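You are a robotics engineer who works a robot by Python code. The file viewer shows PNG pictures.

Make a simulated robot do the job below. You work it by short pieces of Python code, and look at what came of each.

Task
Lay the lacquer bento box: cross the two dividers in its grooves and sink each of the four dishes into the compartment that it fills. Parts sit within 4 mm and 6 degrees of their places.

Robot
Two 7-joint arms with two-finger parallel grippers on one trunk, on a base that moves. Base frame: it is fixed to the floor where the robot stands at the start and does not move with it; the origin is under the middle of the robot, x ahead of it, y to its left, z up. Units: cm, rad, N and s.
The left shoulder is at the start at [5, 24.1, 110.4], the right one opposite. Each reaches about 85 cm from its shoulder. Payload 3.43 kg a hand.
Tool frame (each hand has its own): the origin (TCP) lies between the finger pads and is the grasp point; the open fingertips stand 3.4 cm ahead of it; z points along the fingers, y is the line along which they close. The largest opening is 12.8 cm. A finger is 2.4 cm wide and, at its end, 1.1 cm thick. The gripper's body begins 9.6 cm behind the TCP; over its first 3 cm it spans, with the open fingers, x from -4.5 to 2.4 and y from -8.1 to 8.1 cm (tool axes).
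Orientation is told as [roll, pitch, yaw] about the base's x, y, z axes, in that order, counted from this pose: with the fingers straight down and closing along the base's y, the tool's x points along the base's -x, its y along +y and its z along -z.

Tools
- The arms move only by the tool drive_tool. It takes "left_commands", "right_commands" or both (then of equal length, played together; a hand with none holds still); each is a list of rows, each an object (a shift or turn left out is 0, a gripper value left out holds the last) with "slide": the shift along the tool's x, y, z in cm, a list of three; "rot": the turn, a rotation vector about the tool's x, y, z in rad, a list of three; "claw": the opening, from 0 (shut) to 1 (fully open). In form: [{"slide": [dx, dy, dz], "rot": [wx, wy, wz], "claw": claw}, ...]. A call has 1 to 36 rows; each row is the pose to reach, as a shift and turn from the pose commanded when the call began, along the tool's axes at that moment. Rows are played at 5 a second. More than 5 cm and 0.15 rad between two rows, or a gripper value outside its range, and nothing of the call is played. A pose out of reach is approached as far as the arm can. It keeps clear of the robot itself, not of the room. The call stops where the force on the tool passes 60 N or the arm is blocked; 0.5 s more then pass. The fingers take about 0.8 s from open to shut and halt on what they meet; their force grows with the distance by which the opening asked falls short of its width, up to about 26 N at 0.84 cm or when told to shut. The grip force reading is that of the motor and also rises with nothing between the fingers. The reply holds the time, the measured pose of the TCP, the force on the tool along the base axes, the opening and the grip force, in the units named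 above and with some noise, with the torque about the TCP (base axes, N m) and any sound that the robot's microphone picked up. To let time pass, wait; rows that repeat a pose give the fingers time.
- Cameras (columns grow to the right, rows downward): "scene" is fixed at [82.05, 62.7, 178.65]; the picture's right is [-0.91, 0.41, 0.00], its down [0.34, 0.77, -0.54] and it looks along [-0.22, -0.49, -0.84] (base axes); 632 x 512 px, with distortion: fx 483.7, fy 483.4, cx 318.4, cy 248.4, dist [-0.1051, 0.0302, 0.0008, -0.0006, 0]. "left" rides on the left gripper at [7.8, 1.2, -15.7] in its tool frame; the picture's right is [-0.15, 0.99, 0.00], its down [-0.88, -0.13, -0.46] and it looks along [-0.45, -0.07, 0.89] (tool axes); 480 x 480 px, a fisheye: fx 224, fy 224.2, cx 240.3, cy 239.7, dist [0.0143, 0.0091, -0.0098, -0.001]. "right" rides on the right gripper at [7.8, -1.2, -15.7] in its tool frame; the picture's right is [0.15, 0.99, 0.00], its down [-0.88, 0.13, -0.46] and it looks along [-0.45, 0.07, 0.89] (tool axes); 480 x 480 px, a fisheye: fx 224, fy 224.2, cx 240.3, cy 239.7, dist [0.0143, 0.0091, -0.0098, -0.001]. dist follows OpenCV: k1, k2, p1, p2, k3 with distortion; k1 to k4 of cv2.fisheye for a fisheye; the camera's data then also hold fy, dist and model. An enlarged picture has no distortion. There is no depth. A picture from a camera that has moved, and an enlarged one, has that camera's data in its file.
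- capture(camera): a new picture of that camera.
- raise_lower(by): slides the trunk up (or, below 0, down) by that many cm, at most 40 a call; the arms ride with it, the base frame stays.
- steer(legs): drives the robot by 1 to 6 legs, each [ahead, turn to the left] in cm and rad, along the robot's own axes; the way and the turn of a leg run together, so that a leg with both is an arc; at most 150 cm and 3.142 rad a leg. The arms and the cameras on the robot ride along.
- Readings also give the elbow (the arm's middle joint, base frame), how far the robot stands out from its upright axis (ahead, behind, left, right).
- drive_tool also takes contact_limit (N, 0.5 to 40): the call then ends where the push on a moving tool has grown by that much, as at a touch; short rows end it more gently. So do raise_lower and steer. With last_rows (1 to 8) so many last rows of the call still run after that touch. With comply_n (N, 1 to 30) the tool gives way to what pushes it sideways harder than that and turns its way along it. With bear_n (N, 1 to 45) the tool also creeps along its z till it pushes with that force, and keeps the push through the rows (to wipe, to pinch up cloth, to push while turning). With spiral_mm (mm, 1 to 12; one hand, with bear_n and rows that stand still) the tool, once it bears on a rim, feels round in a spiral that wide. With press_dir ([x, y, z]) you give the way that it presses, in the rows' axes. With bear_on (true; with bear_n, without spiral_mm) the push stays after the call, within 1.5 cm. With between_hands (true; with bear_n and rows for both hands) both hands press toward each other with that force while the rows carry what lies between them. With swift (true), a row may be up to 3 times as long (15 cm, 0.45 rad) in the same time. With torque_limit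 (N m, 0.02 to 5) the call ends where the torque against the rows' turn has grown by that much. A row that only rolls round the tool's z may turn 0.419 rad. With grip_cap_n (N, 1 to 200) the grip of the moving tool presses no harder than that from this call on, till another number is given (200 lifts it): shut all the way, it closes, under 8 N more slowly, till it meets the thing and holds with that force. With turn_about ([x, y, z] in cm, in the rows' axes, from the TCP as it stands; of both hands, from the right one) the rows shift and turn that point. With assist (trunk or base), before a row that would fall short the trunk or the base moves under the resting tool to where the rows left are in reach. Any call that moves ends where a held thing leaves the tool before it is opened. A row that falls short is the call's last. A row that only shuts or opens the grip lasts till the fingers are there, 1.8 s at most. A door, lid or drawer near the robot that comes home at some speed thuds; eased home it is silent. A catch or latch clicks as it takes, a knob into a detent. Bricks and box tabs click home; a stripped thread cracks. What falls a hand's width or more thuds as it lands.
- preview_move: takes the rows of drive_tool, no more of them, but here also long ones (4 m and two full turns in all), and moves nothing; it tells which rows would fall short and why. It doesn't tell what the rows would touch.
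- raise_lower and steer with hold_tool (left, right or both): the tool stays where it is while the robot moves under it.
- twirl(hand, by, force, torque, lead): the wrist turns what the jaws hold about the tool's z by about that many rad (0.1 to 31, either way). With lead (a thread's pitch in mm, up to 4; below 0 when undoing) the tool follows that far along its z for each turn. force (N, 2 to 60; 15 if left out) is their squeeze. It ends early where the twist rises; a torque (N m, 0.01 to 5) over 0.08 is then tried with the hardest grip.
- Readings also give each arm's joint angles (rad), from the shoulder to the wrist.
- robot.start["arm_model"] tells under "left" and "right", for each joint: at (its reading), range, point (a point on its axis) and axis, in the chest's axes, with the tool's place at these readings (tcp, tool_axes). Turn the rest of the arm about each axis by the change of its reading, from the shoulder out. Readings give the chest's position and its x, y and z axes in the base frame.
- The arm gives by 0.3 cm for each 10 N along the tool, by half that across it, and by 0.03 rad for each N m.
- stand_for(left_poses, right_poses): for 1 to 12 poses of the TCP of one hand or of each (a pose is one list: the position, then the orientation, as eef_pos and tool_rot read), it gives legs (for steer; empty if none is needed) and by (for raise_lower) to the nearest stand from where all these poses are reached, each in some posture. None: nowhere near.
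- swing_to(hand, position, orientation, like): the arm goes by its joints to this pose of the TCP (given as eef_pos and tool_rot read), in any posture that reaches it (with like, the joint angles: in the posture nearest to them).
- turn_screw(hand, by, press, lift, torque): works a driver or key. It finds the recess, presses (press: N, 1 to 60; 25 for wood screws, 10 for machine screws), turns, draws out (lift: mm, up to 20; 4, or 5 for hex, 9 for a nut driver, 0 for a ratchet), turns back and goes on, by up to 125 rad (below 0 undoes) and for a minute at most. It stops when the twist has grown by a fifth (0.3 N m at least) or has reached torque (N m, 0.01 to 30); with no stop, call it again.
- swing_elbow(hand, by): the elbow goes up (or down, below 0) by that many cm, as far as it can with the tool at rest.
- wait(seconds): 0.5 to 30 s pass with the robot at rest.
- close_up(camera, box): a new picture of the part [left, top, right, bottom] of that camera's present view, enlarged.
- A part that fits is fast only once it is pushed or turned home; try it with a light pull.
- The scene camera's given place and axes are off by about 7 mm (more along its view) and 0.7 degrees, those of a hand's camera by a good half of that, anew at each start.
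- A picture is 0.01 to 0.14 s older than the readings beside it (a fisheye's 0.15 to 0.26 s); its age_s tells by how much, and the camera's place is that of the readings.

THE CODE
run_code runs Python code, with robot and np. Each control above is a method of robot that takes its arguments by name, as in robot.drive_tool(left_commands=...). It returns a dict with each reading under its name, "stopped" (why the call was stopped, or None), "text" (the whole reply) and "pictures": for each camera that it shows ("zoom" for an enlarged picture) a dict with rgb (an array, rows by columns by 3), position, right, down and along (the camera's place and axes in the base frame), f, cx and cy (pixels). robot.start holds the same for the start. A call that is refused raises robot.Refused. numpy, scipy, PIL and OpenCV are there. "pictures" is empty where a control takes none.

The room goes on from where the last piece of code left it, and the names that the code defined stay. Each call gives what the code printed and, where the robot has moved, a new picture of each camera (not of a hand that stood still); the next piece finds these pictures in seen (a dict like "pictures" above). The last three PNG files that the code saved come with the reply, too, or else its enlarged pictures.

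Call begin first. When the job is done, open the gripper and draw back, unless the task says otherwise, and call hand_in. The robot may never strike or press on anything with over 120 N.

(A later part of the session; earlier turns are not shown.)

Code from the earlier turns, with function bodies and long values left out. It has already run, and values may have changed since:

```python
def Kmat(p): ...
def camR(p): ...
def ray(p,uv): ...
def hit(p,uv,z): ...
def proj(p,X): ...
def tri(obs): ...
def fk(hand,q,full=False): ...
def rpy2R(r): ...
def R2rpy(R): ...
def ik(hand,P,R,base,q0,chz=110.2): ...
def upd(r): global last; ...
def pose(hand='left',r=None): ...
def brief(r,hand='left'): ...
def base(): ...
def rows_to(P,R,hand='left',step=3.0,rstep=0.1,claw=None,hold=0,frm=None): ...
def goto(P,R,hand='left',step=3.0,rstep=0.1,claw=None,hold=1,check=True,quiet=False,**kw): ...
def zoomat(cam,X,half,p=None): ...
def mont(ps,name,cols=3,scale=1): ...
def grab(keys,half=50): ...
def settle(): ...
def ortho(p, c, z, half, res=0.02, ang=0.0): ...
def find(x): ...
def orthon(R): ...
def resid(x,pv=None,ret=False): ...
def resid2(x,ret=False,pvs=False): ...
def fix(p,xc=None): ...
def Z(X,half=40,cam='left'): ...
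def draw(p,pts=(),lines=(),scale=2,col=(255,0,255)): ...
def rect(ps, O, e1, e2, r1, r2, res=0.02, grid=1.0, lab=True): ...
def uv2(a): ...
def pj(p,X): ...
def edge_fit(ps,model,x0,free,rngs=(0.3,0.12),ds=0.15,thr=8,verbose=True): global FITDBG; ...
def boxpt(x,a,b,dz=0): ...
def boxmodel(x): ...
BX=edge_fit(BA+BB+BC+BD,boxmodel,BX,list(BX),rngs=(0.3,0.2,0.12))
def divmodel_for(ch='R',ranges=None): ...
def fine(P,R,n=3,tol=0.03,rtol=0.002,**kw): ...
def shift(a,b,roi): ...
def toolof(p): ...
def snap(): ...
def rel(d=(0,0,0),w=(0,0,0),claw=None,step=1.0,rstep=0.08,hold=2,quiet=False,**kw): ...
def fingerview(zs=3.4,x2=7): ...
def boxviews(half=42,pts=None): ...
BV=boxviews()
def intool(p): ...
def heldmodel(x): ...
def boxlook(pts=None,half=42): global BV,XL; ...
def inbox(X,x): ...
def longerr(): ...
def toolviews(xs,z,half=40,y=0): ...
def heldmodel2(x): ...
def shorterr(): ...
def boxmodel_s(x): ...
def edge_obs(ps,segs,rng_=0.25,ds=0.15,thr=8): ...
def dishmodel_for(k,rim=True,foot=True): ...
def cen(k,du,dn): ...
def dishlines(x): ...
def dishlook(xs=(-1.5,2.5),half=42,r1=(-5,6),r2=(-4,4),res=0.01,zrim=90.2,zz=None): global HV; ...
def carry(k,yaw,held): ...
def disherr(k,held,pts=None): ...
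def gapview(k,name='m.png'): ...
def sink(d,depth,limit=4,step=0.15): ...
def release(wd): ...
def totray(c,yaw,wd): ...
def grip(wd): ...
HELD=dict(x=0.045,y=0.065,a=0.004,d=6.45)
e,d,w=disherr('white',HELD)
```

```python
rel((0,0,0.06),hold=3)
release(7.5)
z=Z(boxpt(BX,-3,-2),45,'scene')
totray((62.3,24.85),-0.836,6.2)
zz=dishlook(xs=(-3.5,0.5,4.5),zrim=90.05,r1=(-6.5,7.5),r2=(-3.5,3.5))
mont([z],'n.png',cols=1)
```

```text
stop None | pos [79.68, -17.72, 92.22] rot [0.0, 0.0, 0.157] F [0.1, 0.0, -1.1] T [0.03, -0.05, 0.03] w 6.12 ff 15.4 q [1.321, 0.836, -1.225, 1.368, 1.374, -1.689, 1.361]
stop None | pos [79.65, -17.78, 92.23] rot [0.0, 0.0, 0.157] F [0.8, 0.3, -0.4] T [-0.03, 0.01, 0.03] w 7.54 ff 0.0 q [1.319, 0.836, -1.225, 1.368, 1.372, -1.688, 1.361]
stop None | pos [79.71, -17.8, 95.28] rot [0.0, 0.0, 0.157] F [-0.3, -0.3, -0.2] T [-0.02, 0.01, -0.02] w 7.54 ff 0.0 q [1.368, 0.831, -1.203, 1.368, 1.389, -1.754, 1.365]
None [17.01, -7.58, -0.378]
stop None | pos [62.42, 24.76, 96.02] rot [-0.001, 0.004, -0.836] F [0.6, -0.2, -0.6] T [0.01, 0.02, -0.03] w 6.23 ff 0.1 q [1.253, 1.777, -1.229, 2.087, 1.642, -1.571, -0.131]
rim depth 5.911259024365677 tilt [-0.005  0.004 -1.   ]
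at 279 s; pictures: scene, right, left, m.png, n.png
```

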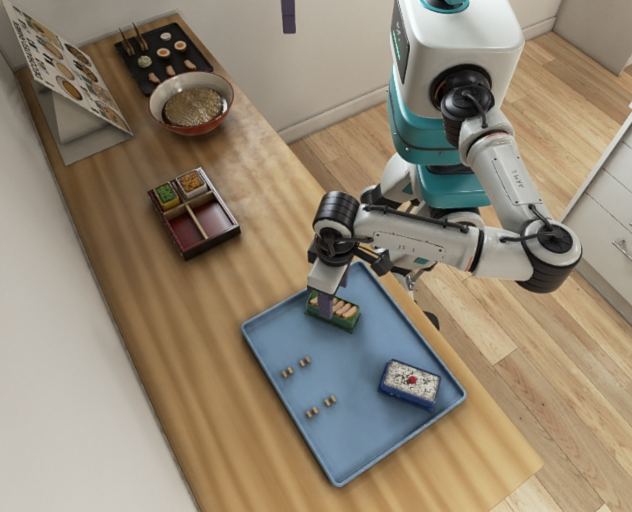

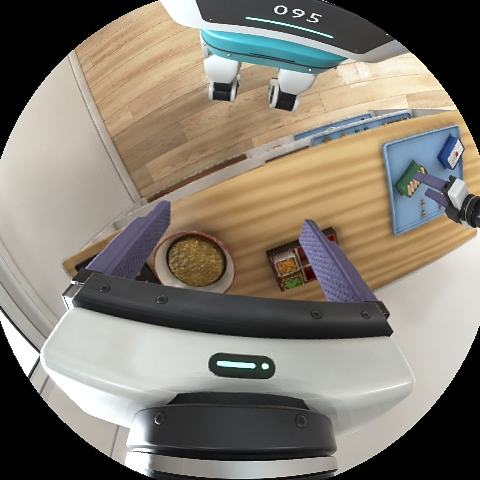

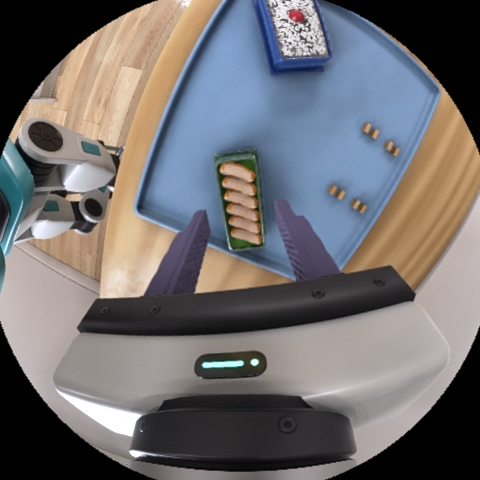

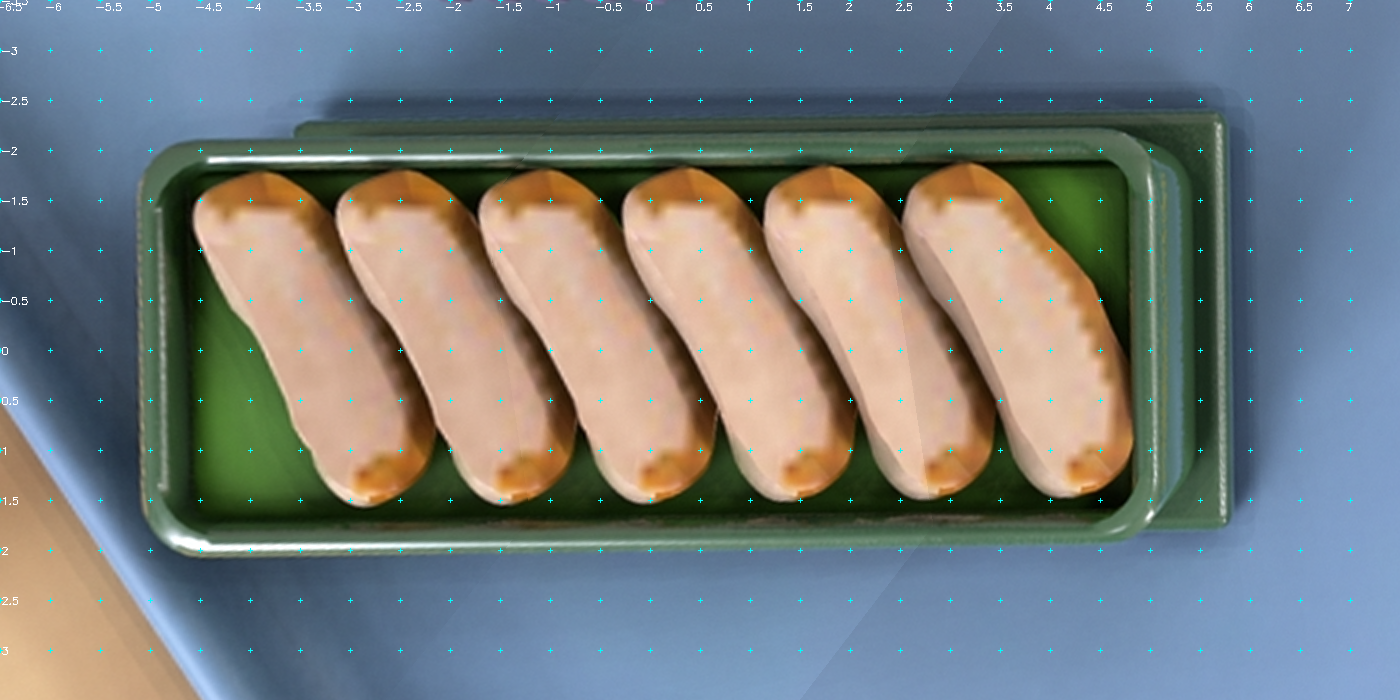

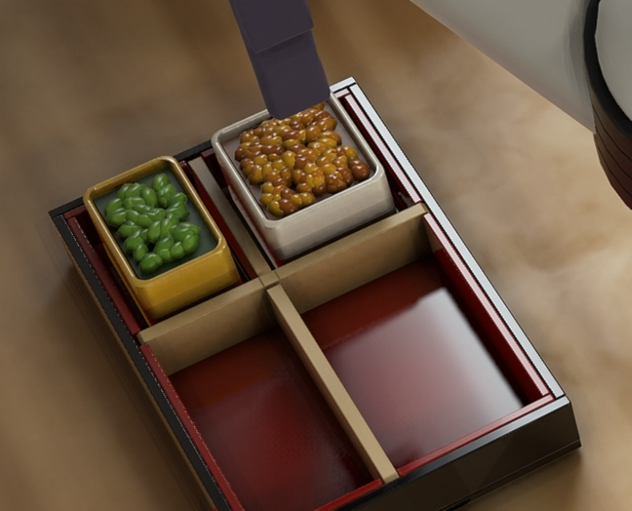

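```python
rel((0,0.02,0),(0,0,0.0145),quiet=True)
rel((0,0,3.7),step=0.55,contact_limit=4); settle()
zz=dishlook(xs=(-3.5,0.5,4.5),zz=2.2,r1=(-6.5,7.5),r2=(-3.5,3.5))
```

```text
stop None | pos [62.37, 24.85, 92.29] rot [-0.002, 0.005, -0.844] F [-0.4, -0.4, 0.5] T [-0.03, 0.02, 0.03] w 6.23 ff 0.1 q [1.19, 1.772, -1.302, 2.087, 1.585, -1.449, -0.136]
rim depth 2.2 tilt [-0.005  0.002 -1.   ]
at 282 s; pictures: scene, left, m.png
```

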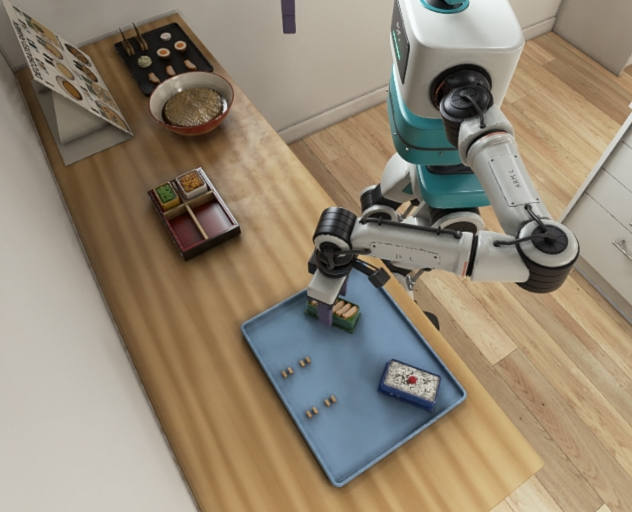

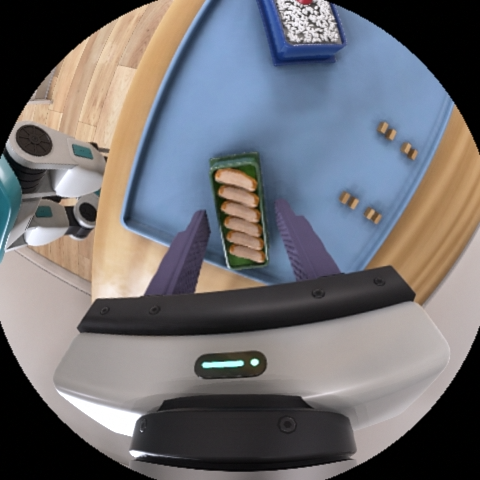

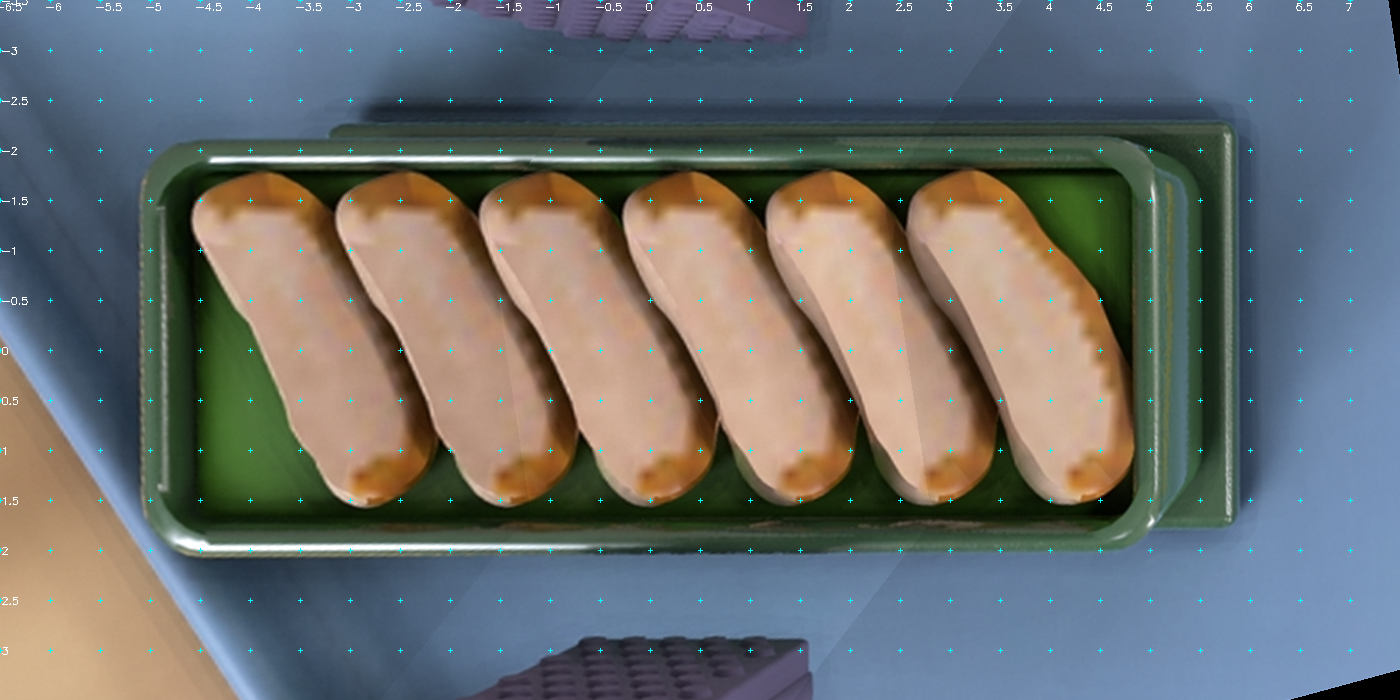

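```python
grip(4.55)
zz=dishlook(xs=(-3.5,0.5,4.5),zz=2.2,r1=(-6.5,7.5),r2=(-3.5,3.5))
```

```text
stop None | pos [62.38, 24.84, 92.32] rot [-0.004, 0.005, -0.846] F [0.4, -0.8, 0.0] T [-0.01, -0.01, -0.03] w 4.11 ff 15.5 q [1.19, 1.772, -1.302, 2.087, 1.585, -1.45, -0.136]
stop None | pos [62.4, 24.81, 94.45] rot [-0.004, 0.005, -0.846] F [-0.5, 0.3, -2.3] T [-0.02, 0.04, -0.01] w 4.11 ff 15.6 q [1.213, 1.777, -1.25, 2.087, 1.62, -1.515, -0.14]
stop None | pos [62.41, 24.8, 94.44] rot [-0.004, 0.005, -0.846] F [0.5, -0.2, -2.1] T [-0.02, 0.03, 0.0] w 4.11 ff 15.3 q [1.213, 1.777, -1.25, 2.087, 1.62, -1.515, -0.14]
[-0.12, 0.05, -1.98]
rim depth 2.2 tilt [-0.005  0.003 -1.   ]
at 288 s; pictures: scene, left, m.png
```

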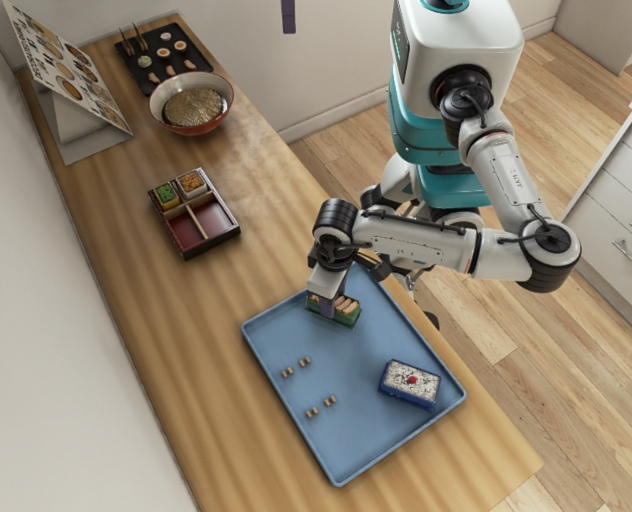

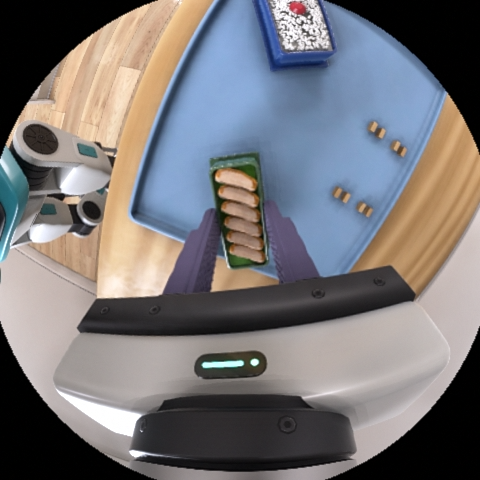

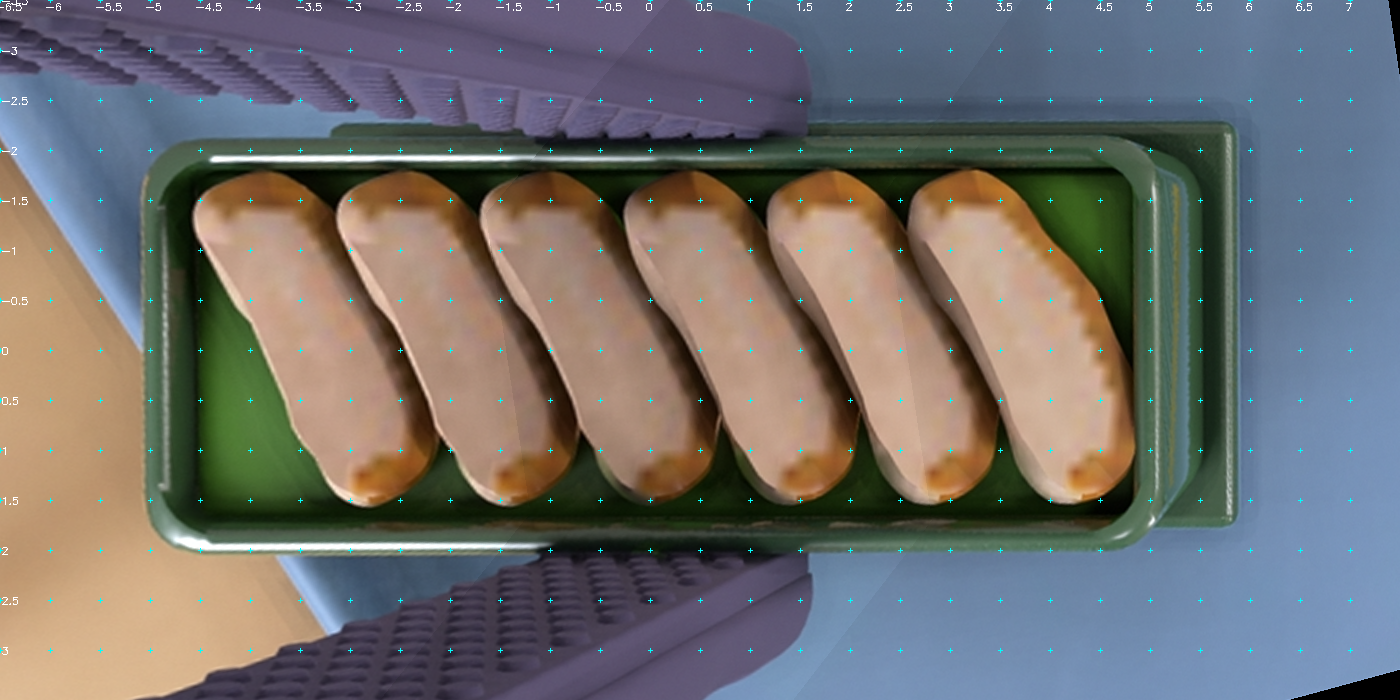

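```python
HELD=dict(x=0.025,y=0.062,a=0.004,d=6.45)
carry('green',BX['a']-np.pi/2,HELD)
e,d,w=disherr('green',HELD)
rel(d+[0,0,e[2]-0.45],w,step=0.5,contact_limit=4); settle()
e,d,w=disherr('green',HELD); gapview('green')
```

```text
None [16.89, -7.73, -0.714] 4.11
stop None | pos [84.43, -7.2, 97.05] rot [-0.001, -0.002, -1.417] F [-0.6, 1.0, -2.0] T [0.0, 0.02, 0.01] w 4.11 ff 15.4 q [1.283, 1.038, -1.007, 1.351, 1.356, -1.84, -0.456]
{'x': 81.492, 'y': -11.514, 'z': 88.187, 'a': 0.1527} n 330 med 0.005
err u,n,dz [-0.068 -0.064  2.469] yaw -0.0003 tilt [-0.001 -0.001 -1.   ] -> d [ 0.068  0.064 -0.   ] w [-0. -0. -0.]
stop None | pos [84.61, -6.91, 95.06] rot [-0.001, -0.002, -1.417] F [-0.6, -0.8, -2.1] T [-0.01, 0.02, -0.03] w 4.11 ff 15.7 q [1.243, 1.047, -1.026, 1.353, 1.354, -1.782, -0.461]
{'x': 81.398, 'y': -11.572, 'z': 88.29, 'a': 0.151} n 305 med 0.005
err u,n,dz [0.01  0.088 0.442] yaw 0.0004 tilt [-0.001 -0.003 -1.   ] -> d [-0.01  -0.088  0.   ] w [0. 0. 0.]
at 299 s; pictures: scene, right, left, m.png
```

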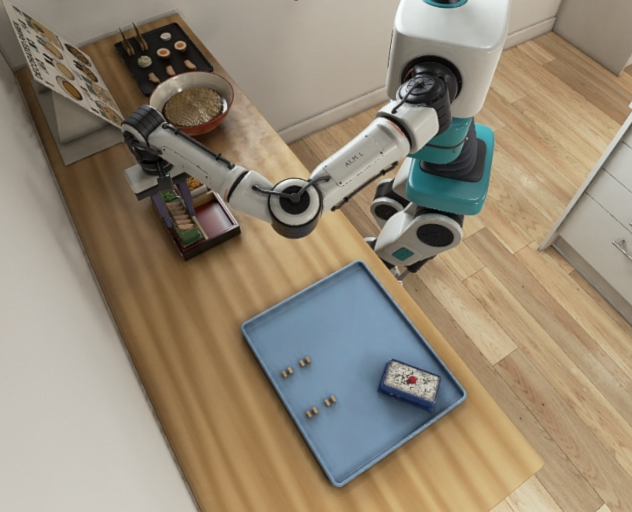

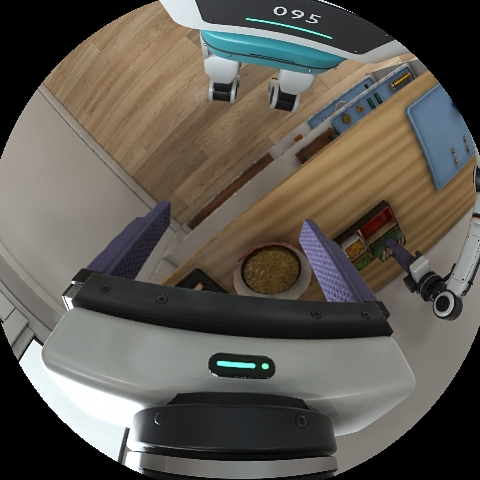

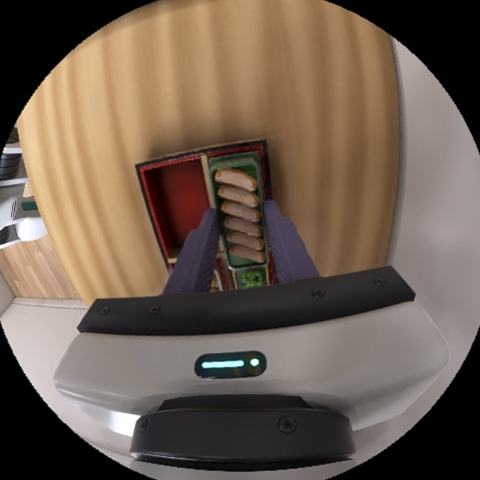

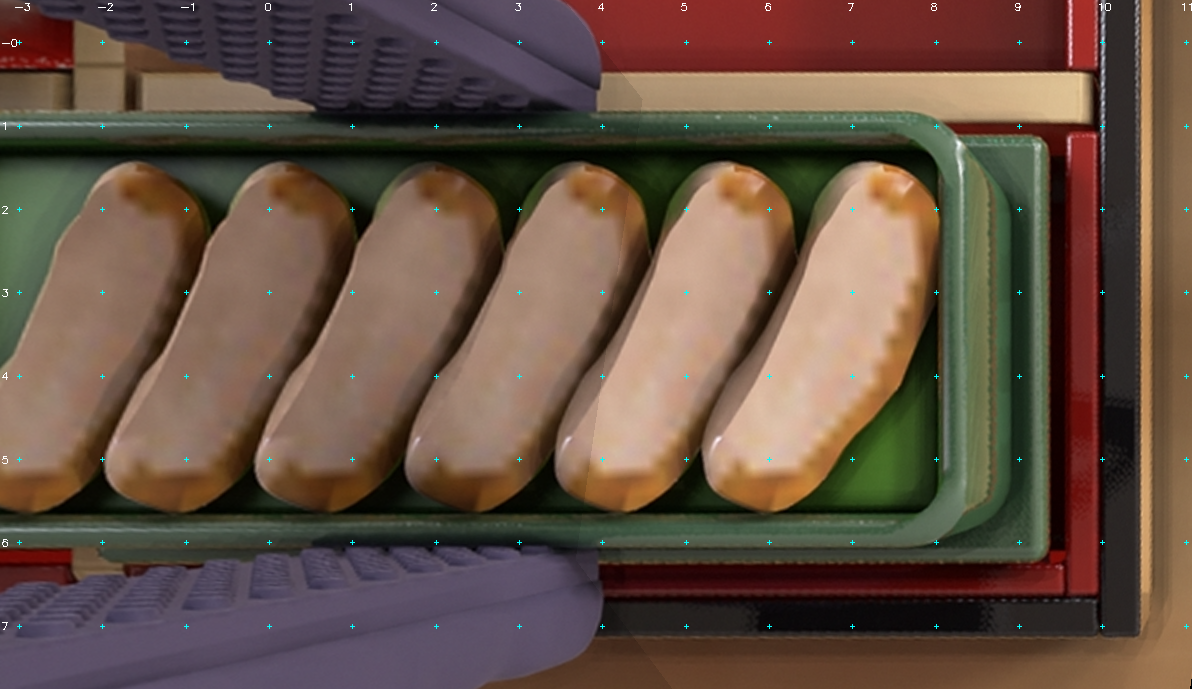

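```python
sink([0.0,-0.07],1.5)
e,d,w=disherr('green',HELD); gapview('green')
```

```text
stop None | pos [84.54, -7.06, 93.72] rot [-0.001, -0.002, -1.417] F [0.5, -0.3, -1.3] T [-0.03, -0.02, 0.0] w 4.11 ff 15.3 q [1.21, 1.051, -1.03, 1.36, 1.349, -1.749, -0.457]
[0.16, 0.09, -2.28] [0.03, 0.03, -0.02] [84.52, -7.07, 93.73]
{'x': 81.402, 'y': -11.565, 'z': 88.257, 'a': 0.1536} n 272 med 0.006
err u,n,dz [-0.005 -0.049 -0.999] yaw 0.0 tilt [-0.001 -0.001 -1.   ] -> d [ 0.005  0.049 -0.   ] w [0. 0. 0.]
at 302 s; pictures: scene, left, m.png
```

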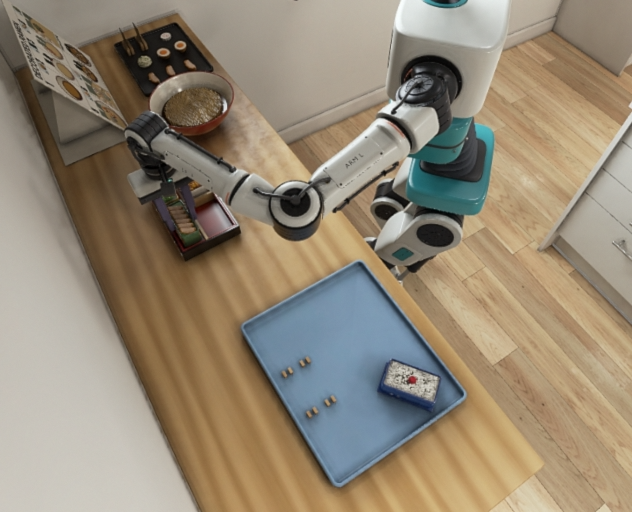

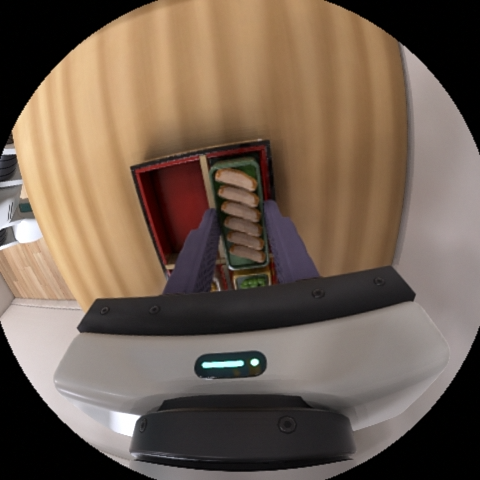

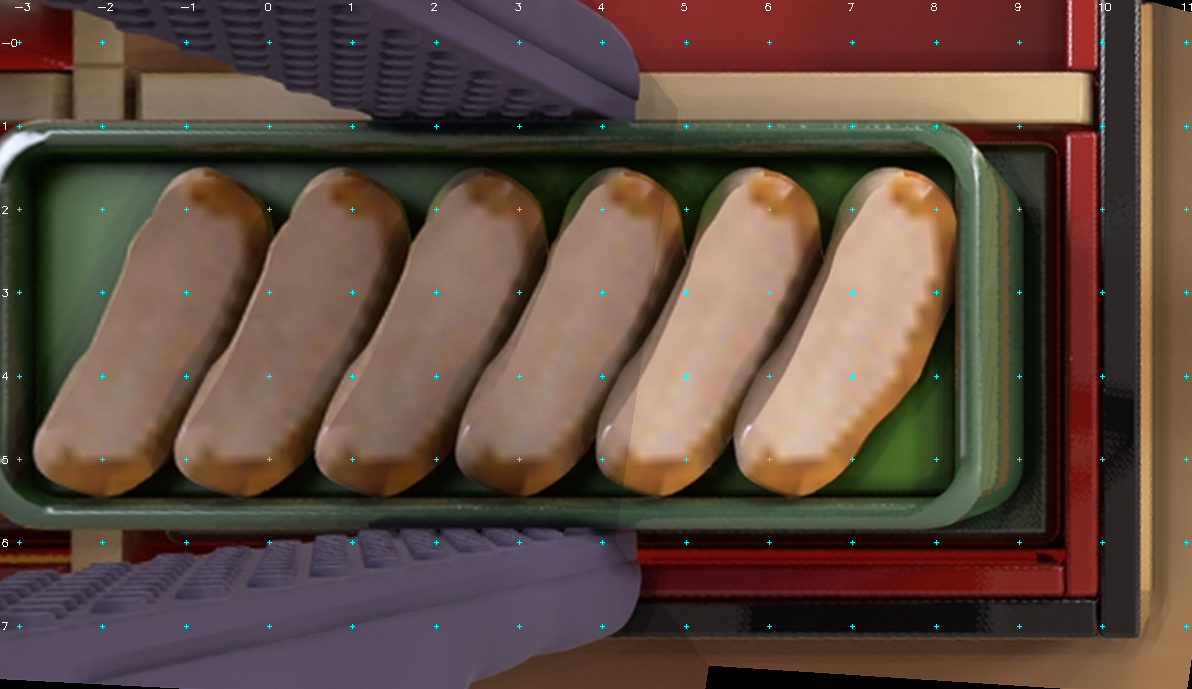

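```python
sink([0,0.06],2.0,step=0.12)
e,d,w=disherr('green',HELD); gapview('green')
```

```text
stop stopped in row 15 (left hand): the force on the tool changed by as much as was asked; the commanded pose now lies on the row's line, as far along as the tool got | pos [84.57, -7.06, 92.42] rot [-0.001, -0.002, -1.417] F [-0.8, 1.0, -1.0] T [0.01, -0.03, 0.06] w 4.11 ff 16.0 q [1.182, 1.051, -1.031, 1.356, 1.342, -1.719, -0.463]
[-0.15, 0.07, -2.04] [-0.02, 0.0, 0.02] [84.59, -7.06, 92.43]
{'x': 81.425, 'y': -11.639, 'z': 88.253, 'a': 0.1541} n 262 med 0.005
err u,n,dz [ 0.072  0.065 -2.395] yaw 0.0003 tilt [-0.002 -0.002 -1.   ] -> d [-0.072 -0.066  0.   ] w [0. 0. 0.]
at 307 s; pictures: scene, left, m.png
```

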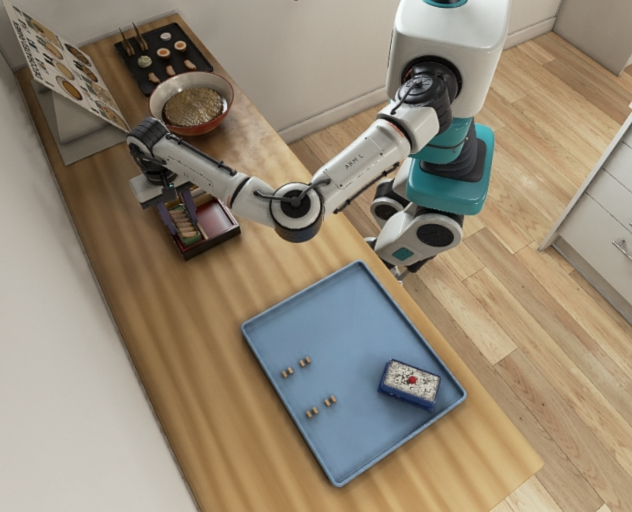

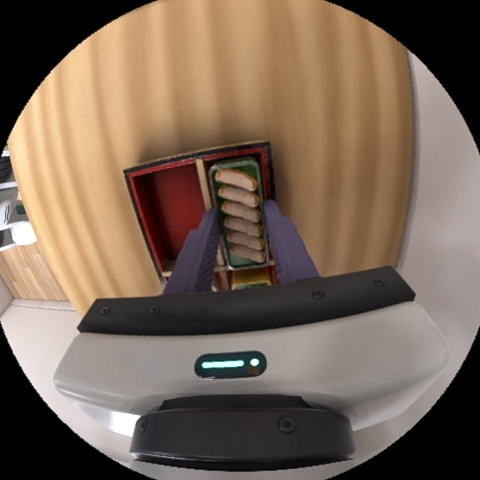

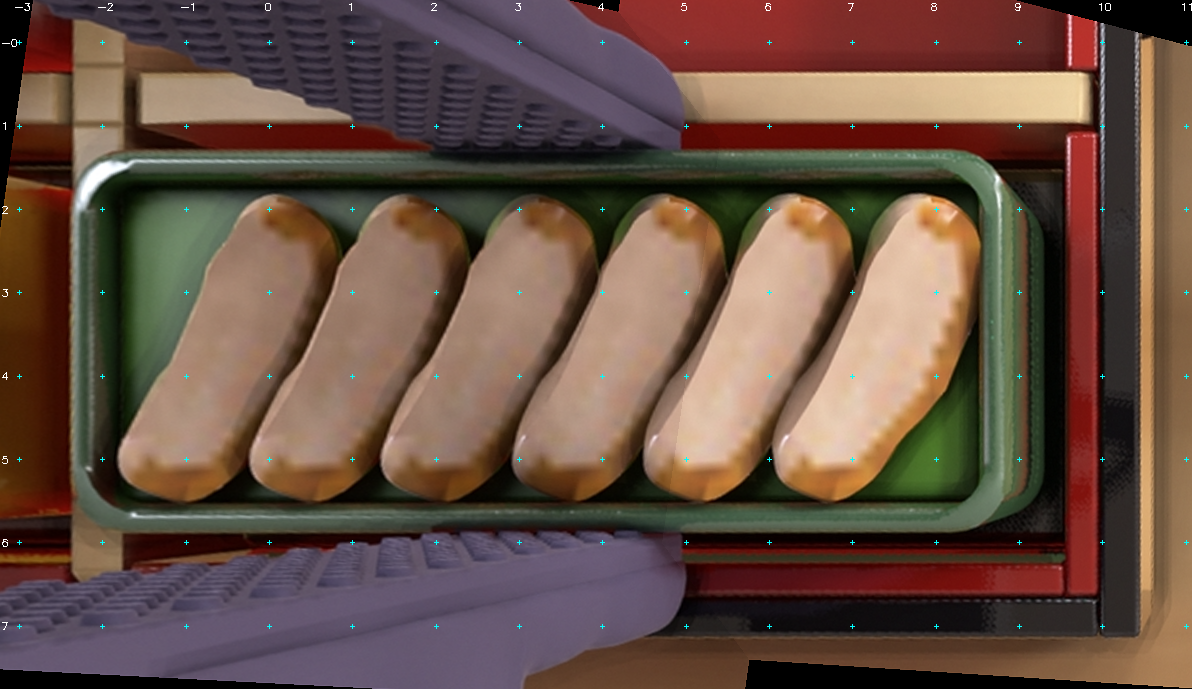

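```python
rel((0,0,0.1),hold=3)
release(5.5)
totray((55.4,44.6),-0.79,7.6)
z=Z(boxpt(BX,0,-1),45,'scene')
zz=dishlook(xs=(-3.5,0.5,4.5),half=46,zrim=90.05,r1=(-6.5,7.5),r2=(-4,4))
mont([z],'n.png',cols=1)
```

```text
stop None | pos [84.59, -7.07, 92.41] rot [-0.001, 0.0, -1.417] F [-0.3, 0.1, -1.1] T [0.07, 0.01, 0.0] w 4.11 ff 15.6 q [1.183, 1.049, -1.031, 1.353, 1.342, -1.719, -0.463]
stop None | pos [84.61, -6.92, 92.29] rot [-0.001, 0.0, -1.417] F [-0.2, 0.2, -0.2] T [0.01, 0.01, -0.02] w 5.53 ff 0.1 q [1.182, 1.049, -1.031, 1.353, 1.34, -1.717, -0.463]
stop None | pos [84.57, -6.95, 95.27] rot [-0.001, 0.0, -1.417] F [0.2, -0.1, 0.1] T [0.01, 0.0, -0.02] w 5.53 ff 0.0 q [1.236, 1.045, -1.011, 1.351, 1.347, -1.791, -0.464]
None [16.94, -8.16, -0.38]
stop None | pos [55.53, 44.66, 95.92] rot [-0.001, -0.001, -0.789] F [-0.8, 0.0, 0.2] T [0.02, -0.03, 0.0] w 7.63 ff 0.0 q [1.189, 2.211, -1.372, 1.82, 1.765, -1.408, -0.792]
rim depth 5.8055546071226445 tilt [ 0.002 -0.001 -1.   ]
at 320 s; pictures: scene, right, left, m.png, n.png
```

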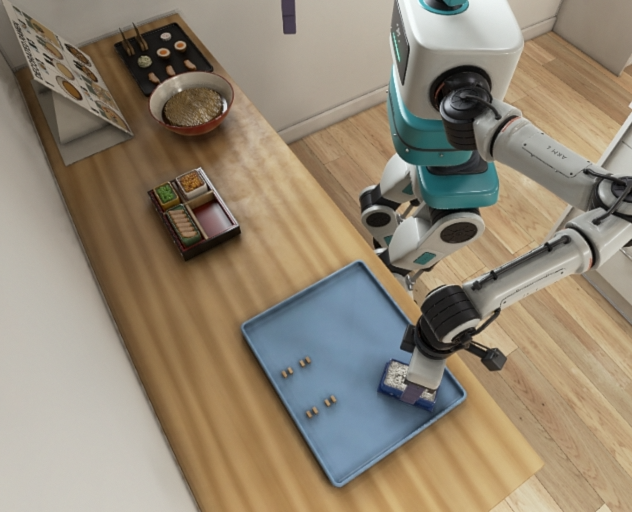

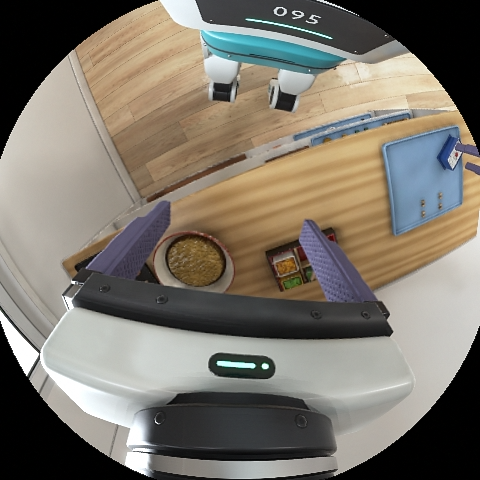

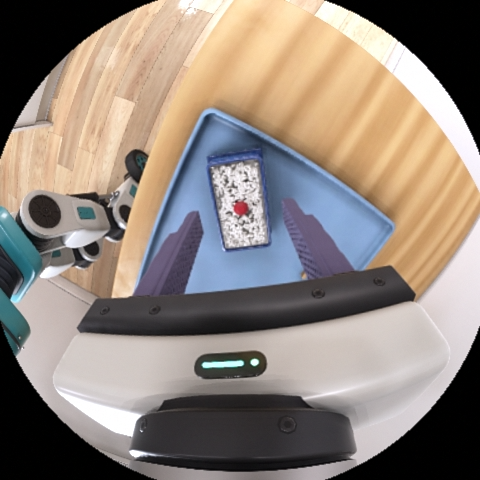

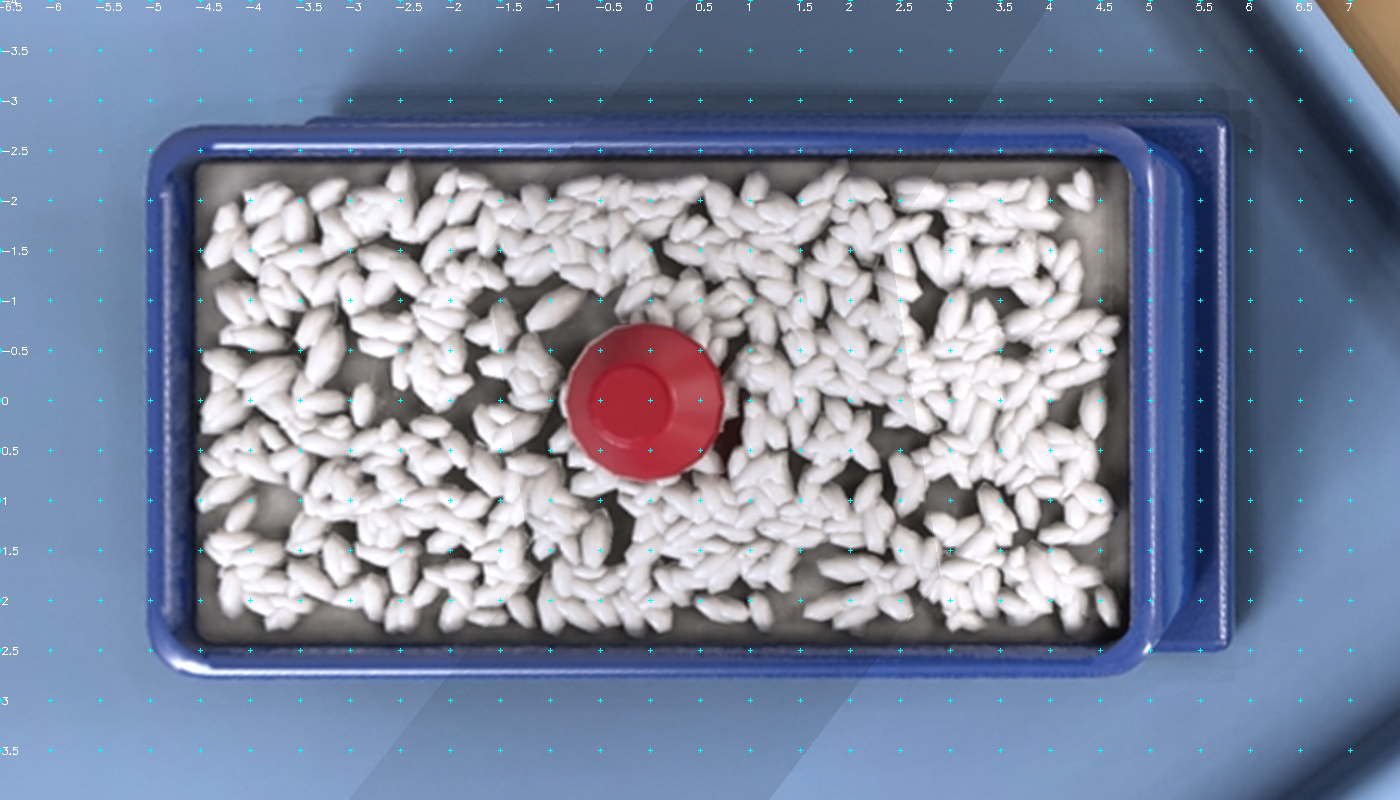

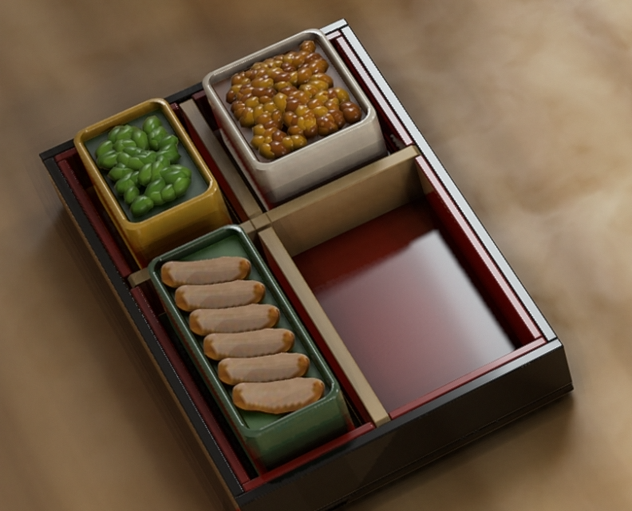

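```python
rel((0.0,-0.07,3.8),step=0.55,contact_limit=4); settle()
zz=dishlook(xs=(-3.5,0.5,4.5),half=50,zz=2.2,r1=(-6.5,7.5),r2=(-4,4))
```

```text
stop None | pos [55.56, 44.74, 92.23] rot [-0.001, -0.001, -0.789] F [0.5, 0.1, -0.3] T [0.0, 0.02, -0.02] w 7.63 ff 0.1 q [1.189, 2.185, -1.482, 1.82, 1.731, -1.299, -0.784]
rim depth 2.2 tilt [ 0.002  0.001 -1.   ]
at 322 s; pictures: scene, left, m.png
```

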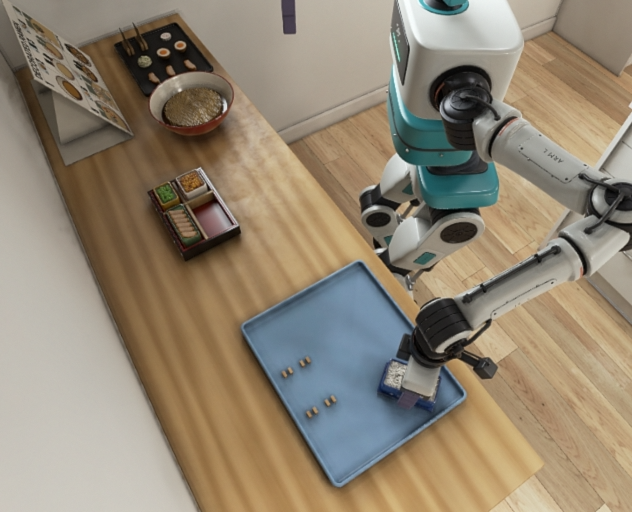

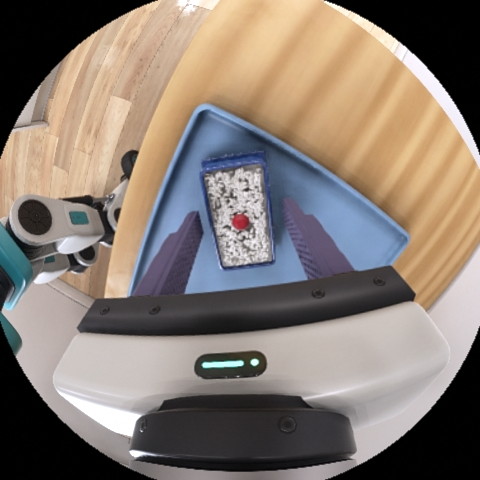

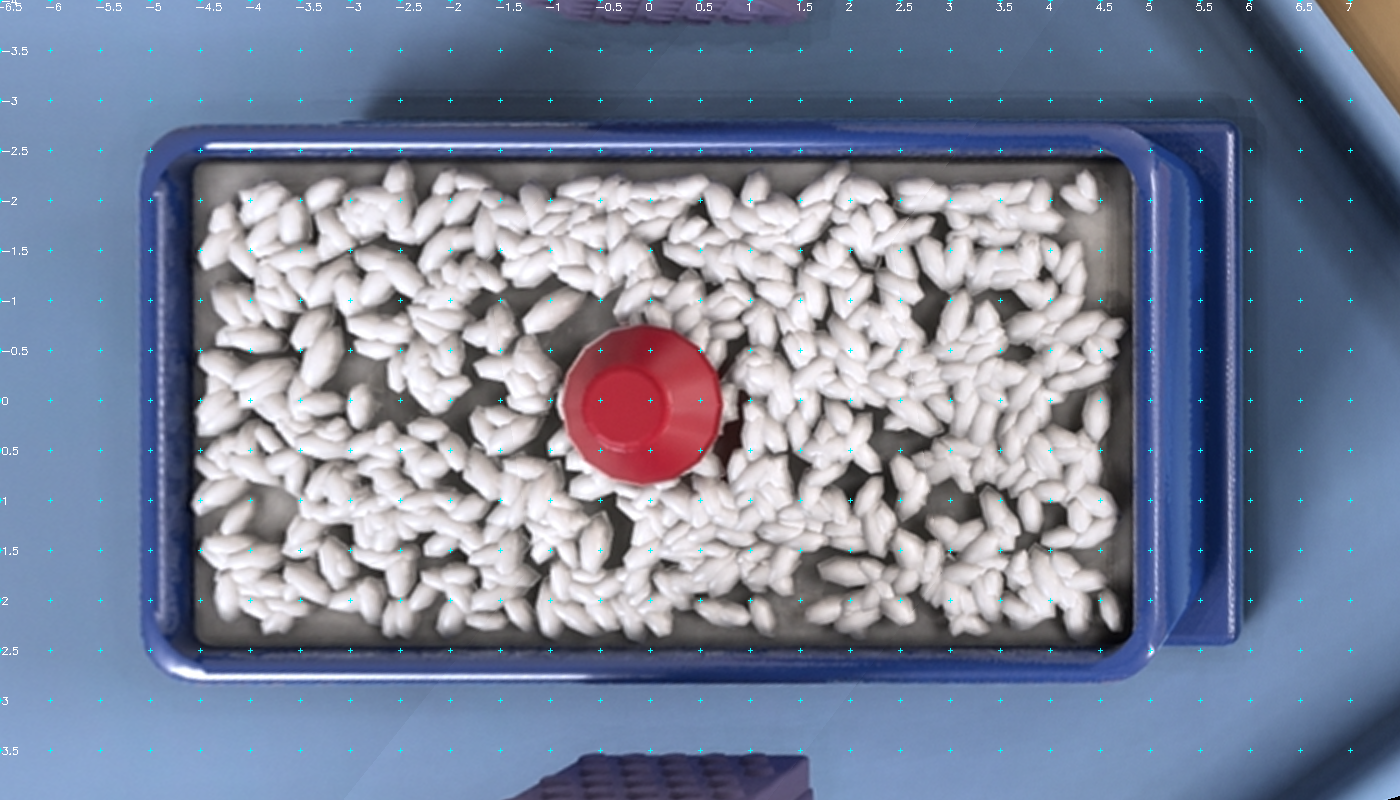

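```python
rel((0,-0.06,0),quiet=True)
grip(6.0)
zz=dishlook(xs=(-3.5,0.5,4.5),half=50,zz=2.2,r1=(-6.5,7.5),r2=(-4,4))
```

```text
stop None | pos [55.5, 44.64, 92.19] rot [-0.001, -0.001, -0.789] F [-0.1, 0.1, 0.8] T [-0.01, 0.04, 0.02] w 5.55 ff 15.9 q [1.189, 2.189, -1.484, 1.826, 1.731, -1.297, -0.782]
stop None | pos [55.34, 44.67, 93.99] rot [0.001, -0.001, -0.787] F [0.1, 0.3, -2.8] T [-0.04, 0.01, -0.01] w 5.55 ff 15.4 q [1.222, 2.201, -1.447, 1.829, 1.73, -1.363, -0.782]
stop None | pos [55.37, 44.66, 93.99] rot [0.001, -0.001, -0.789] F [0.7, 0.4, -2.5] T [0.03, 0.0, 0.03] w 5.55 ff 15.0 q [1.222, 2.201, -1.447, 1.829, 1.73, -1.363, -0.784]
[-0.04, -0.2, -2.74]
rim depth 2.2 tilt [-0.    -0.001 -1.   ]
at 331 s; pictures: scene, left, m.png
```

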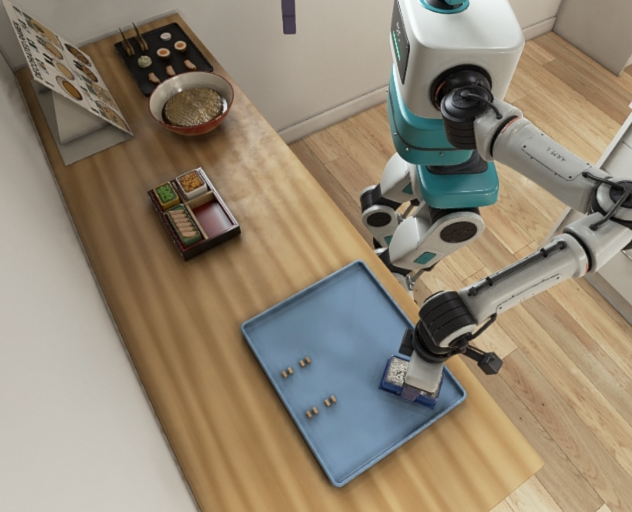

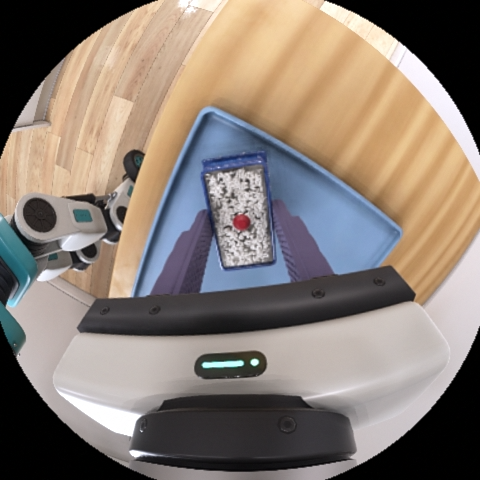

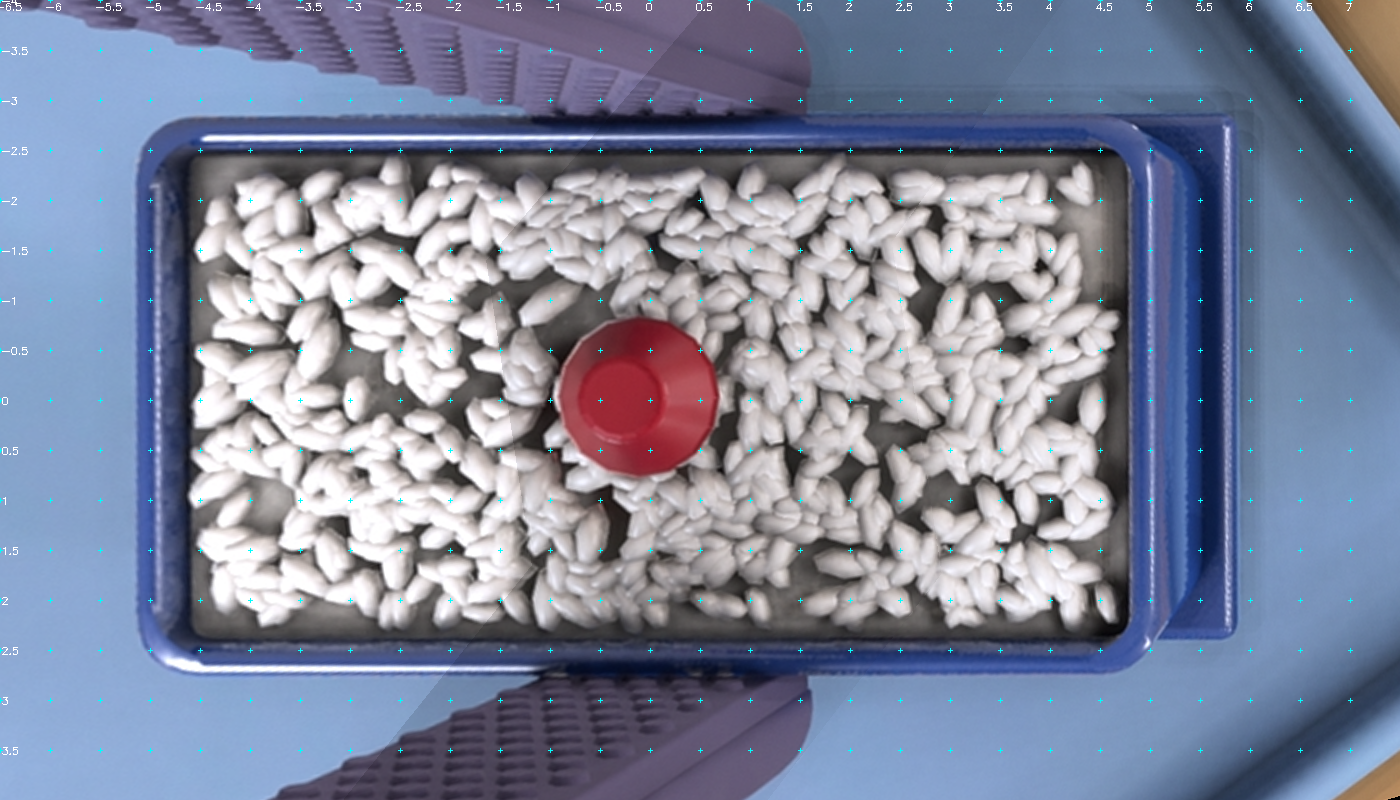

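```python
HELD=dict(x=-0.015,y=0.057,a=0.002,d=6.45)
carry('blue',BX['a']-np.pi/2,HELD)
e,d,w=disherr('blue',HELD)
mont(BV,'m.png')
```

```text
None [16.97, -7.62, -0.711] 5.55
stop None | pos [77.94, -8.02, 97.04] rot [-0.006, 0.006, -1.419] F [0.0, 0.2, -2.6] T [0.0, 0.0, 0.01] w 5.55 ff 15.2 q [1.246, 1.124, -1.045, 1.656, 1.45, -1.817, -0.227]
{'x': 81.598, 'y': -11.569, 'z': 88.276, 'a': 0.1521} n 218 med 0.005
err u,n,dz [-0.01  -0.299  2.35 ] yaw -0.0035 tilt [-0.004  0.006 -1.   ] -> d [ 0.011  0.298 -0.001] w [ 0.    -0.    -0.003]
at 340 s; pictures: scene, right, left, m.png
```

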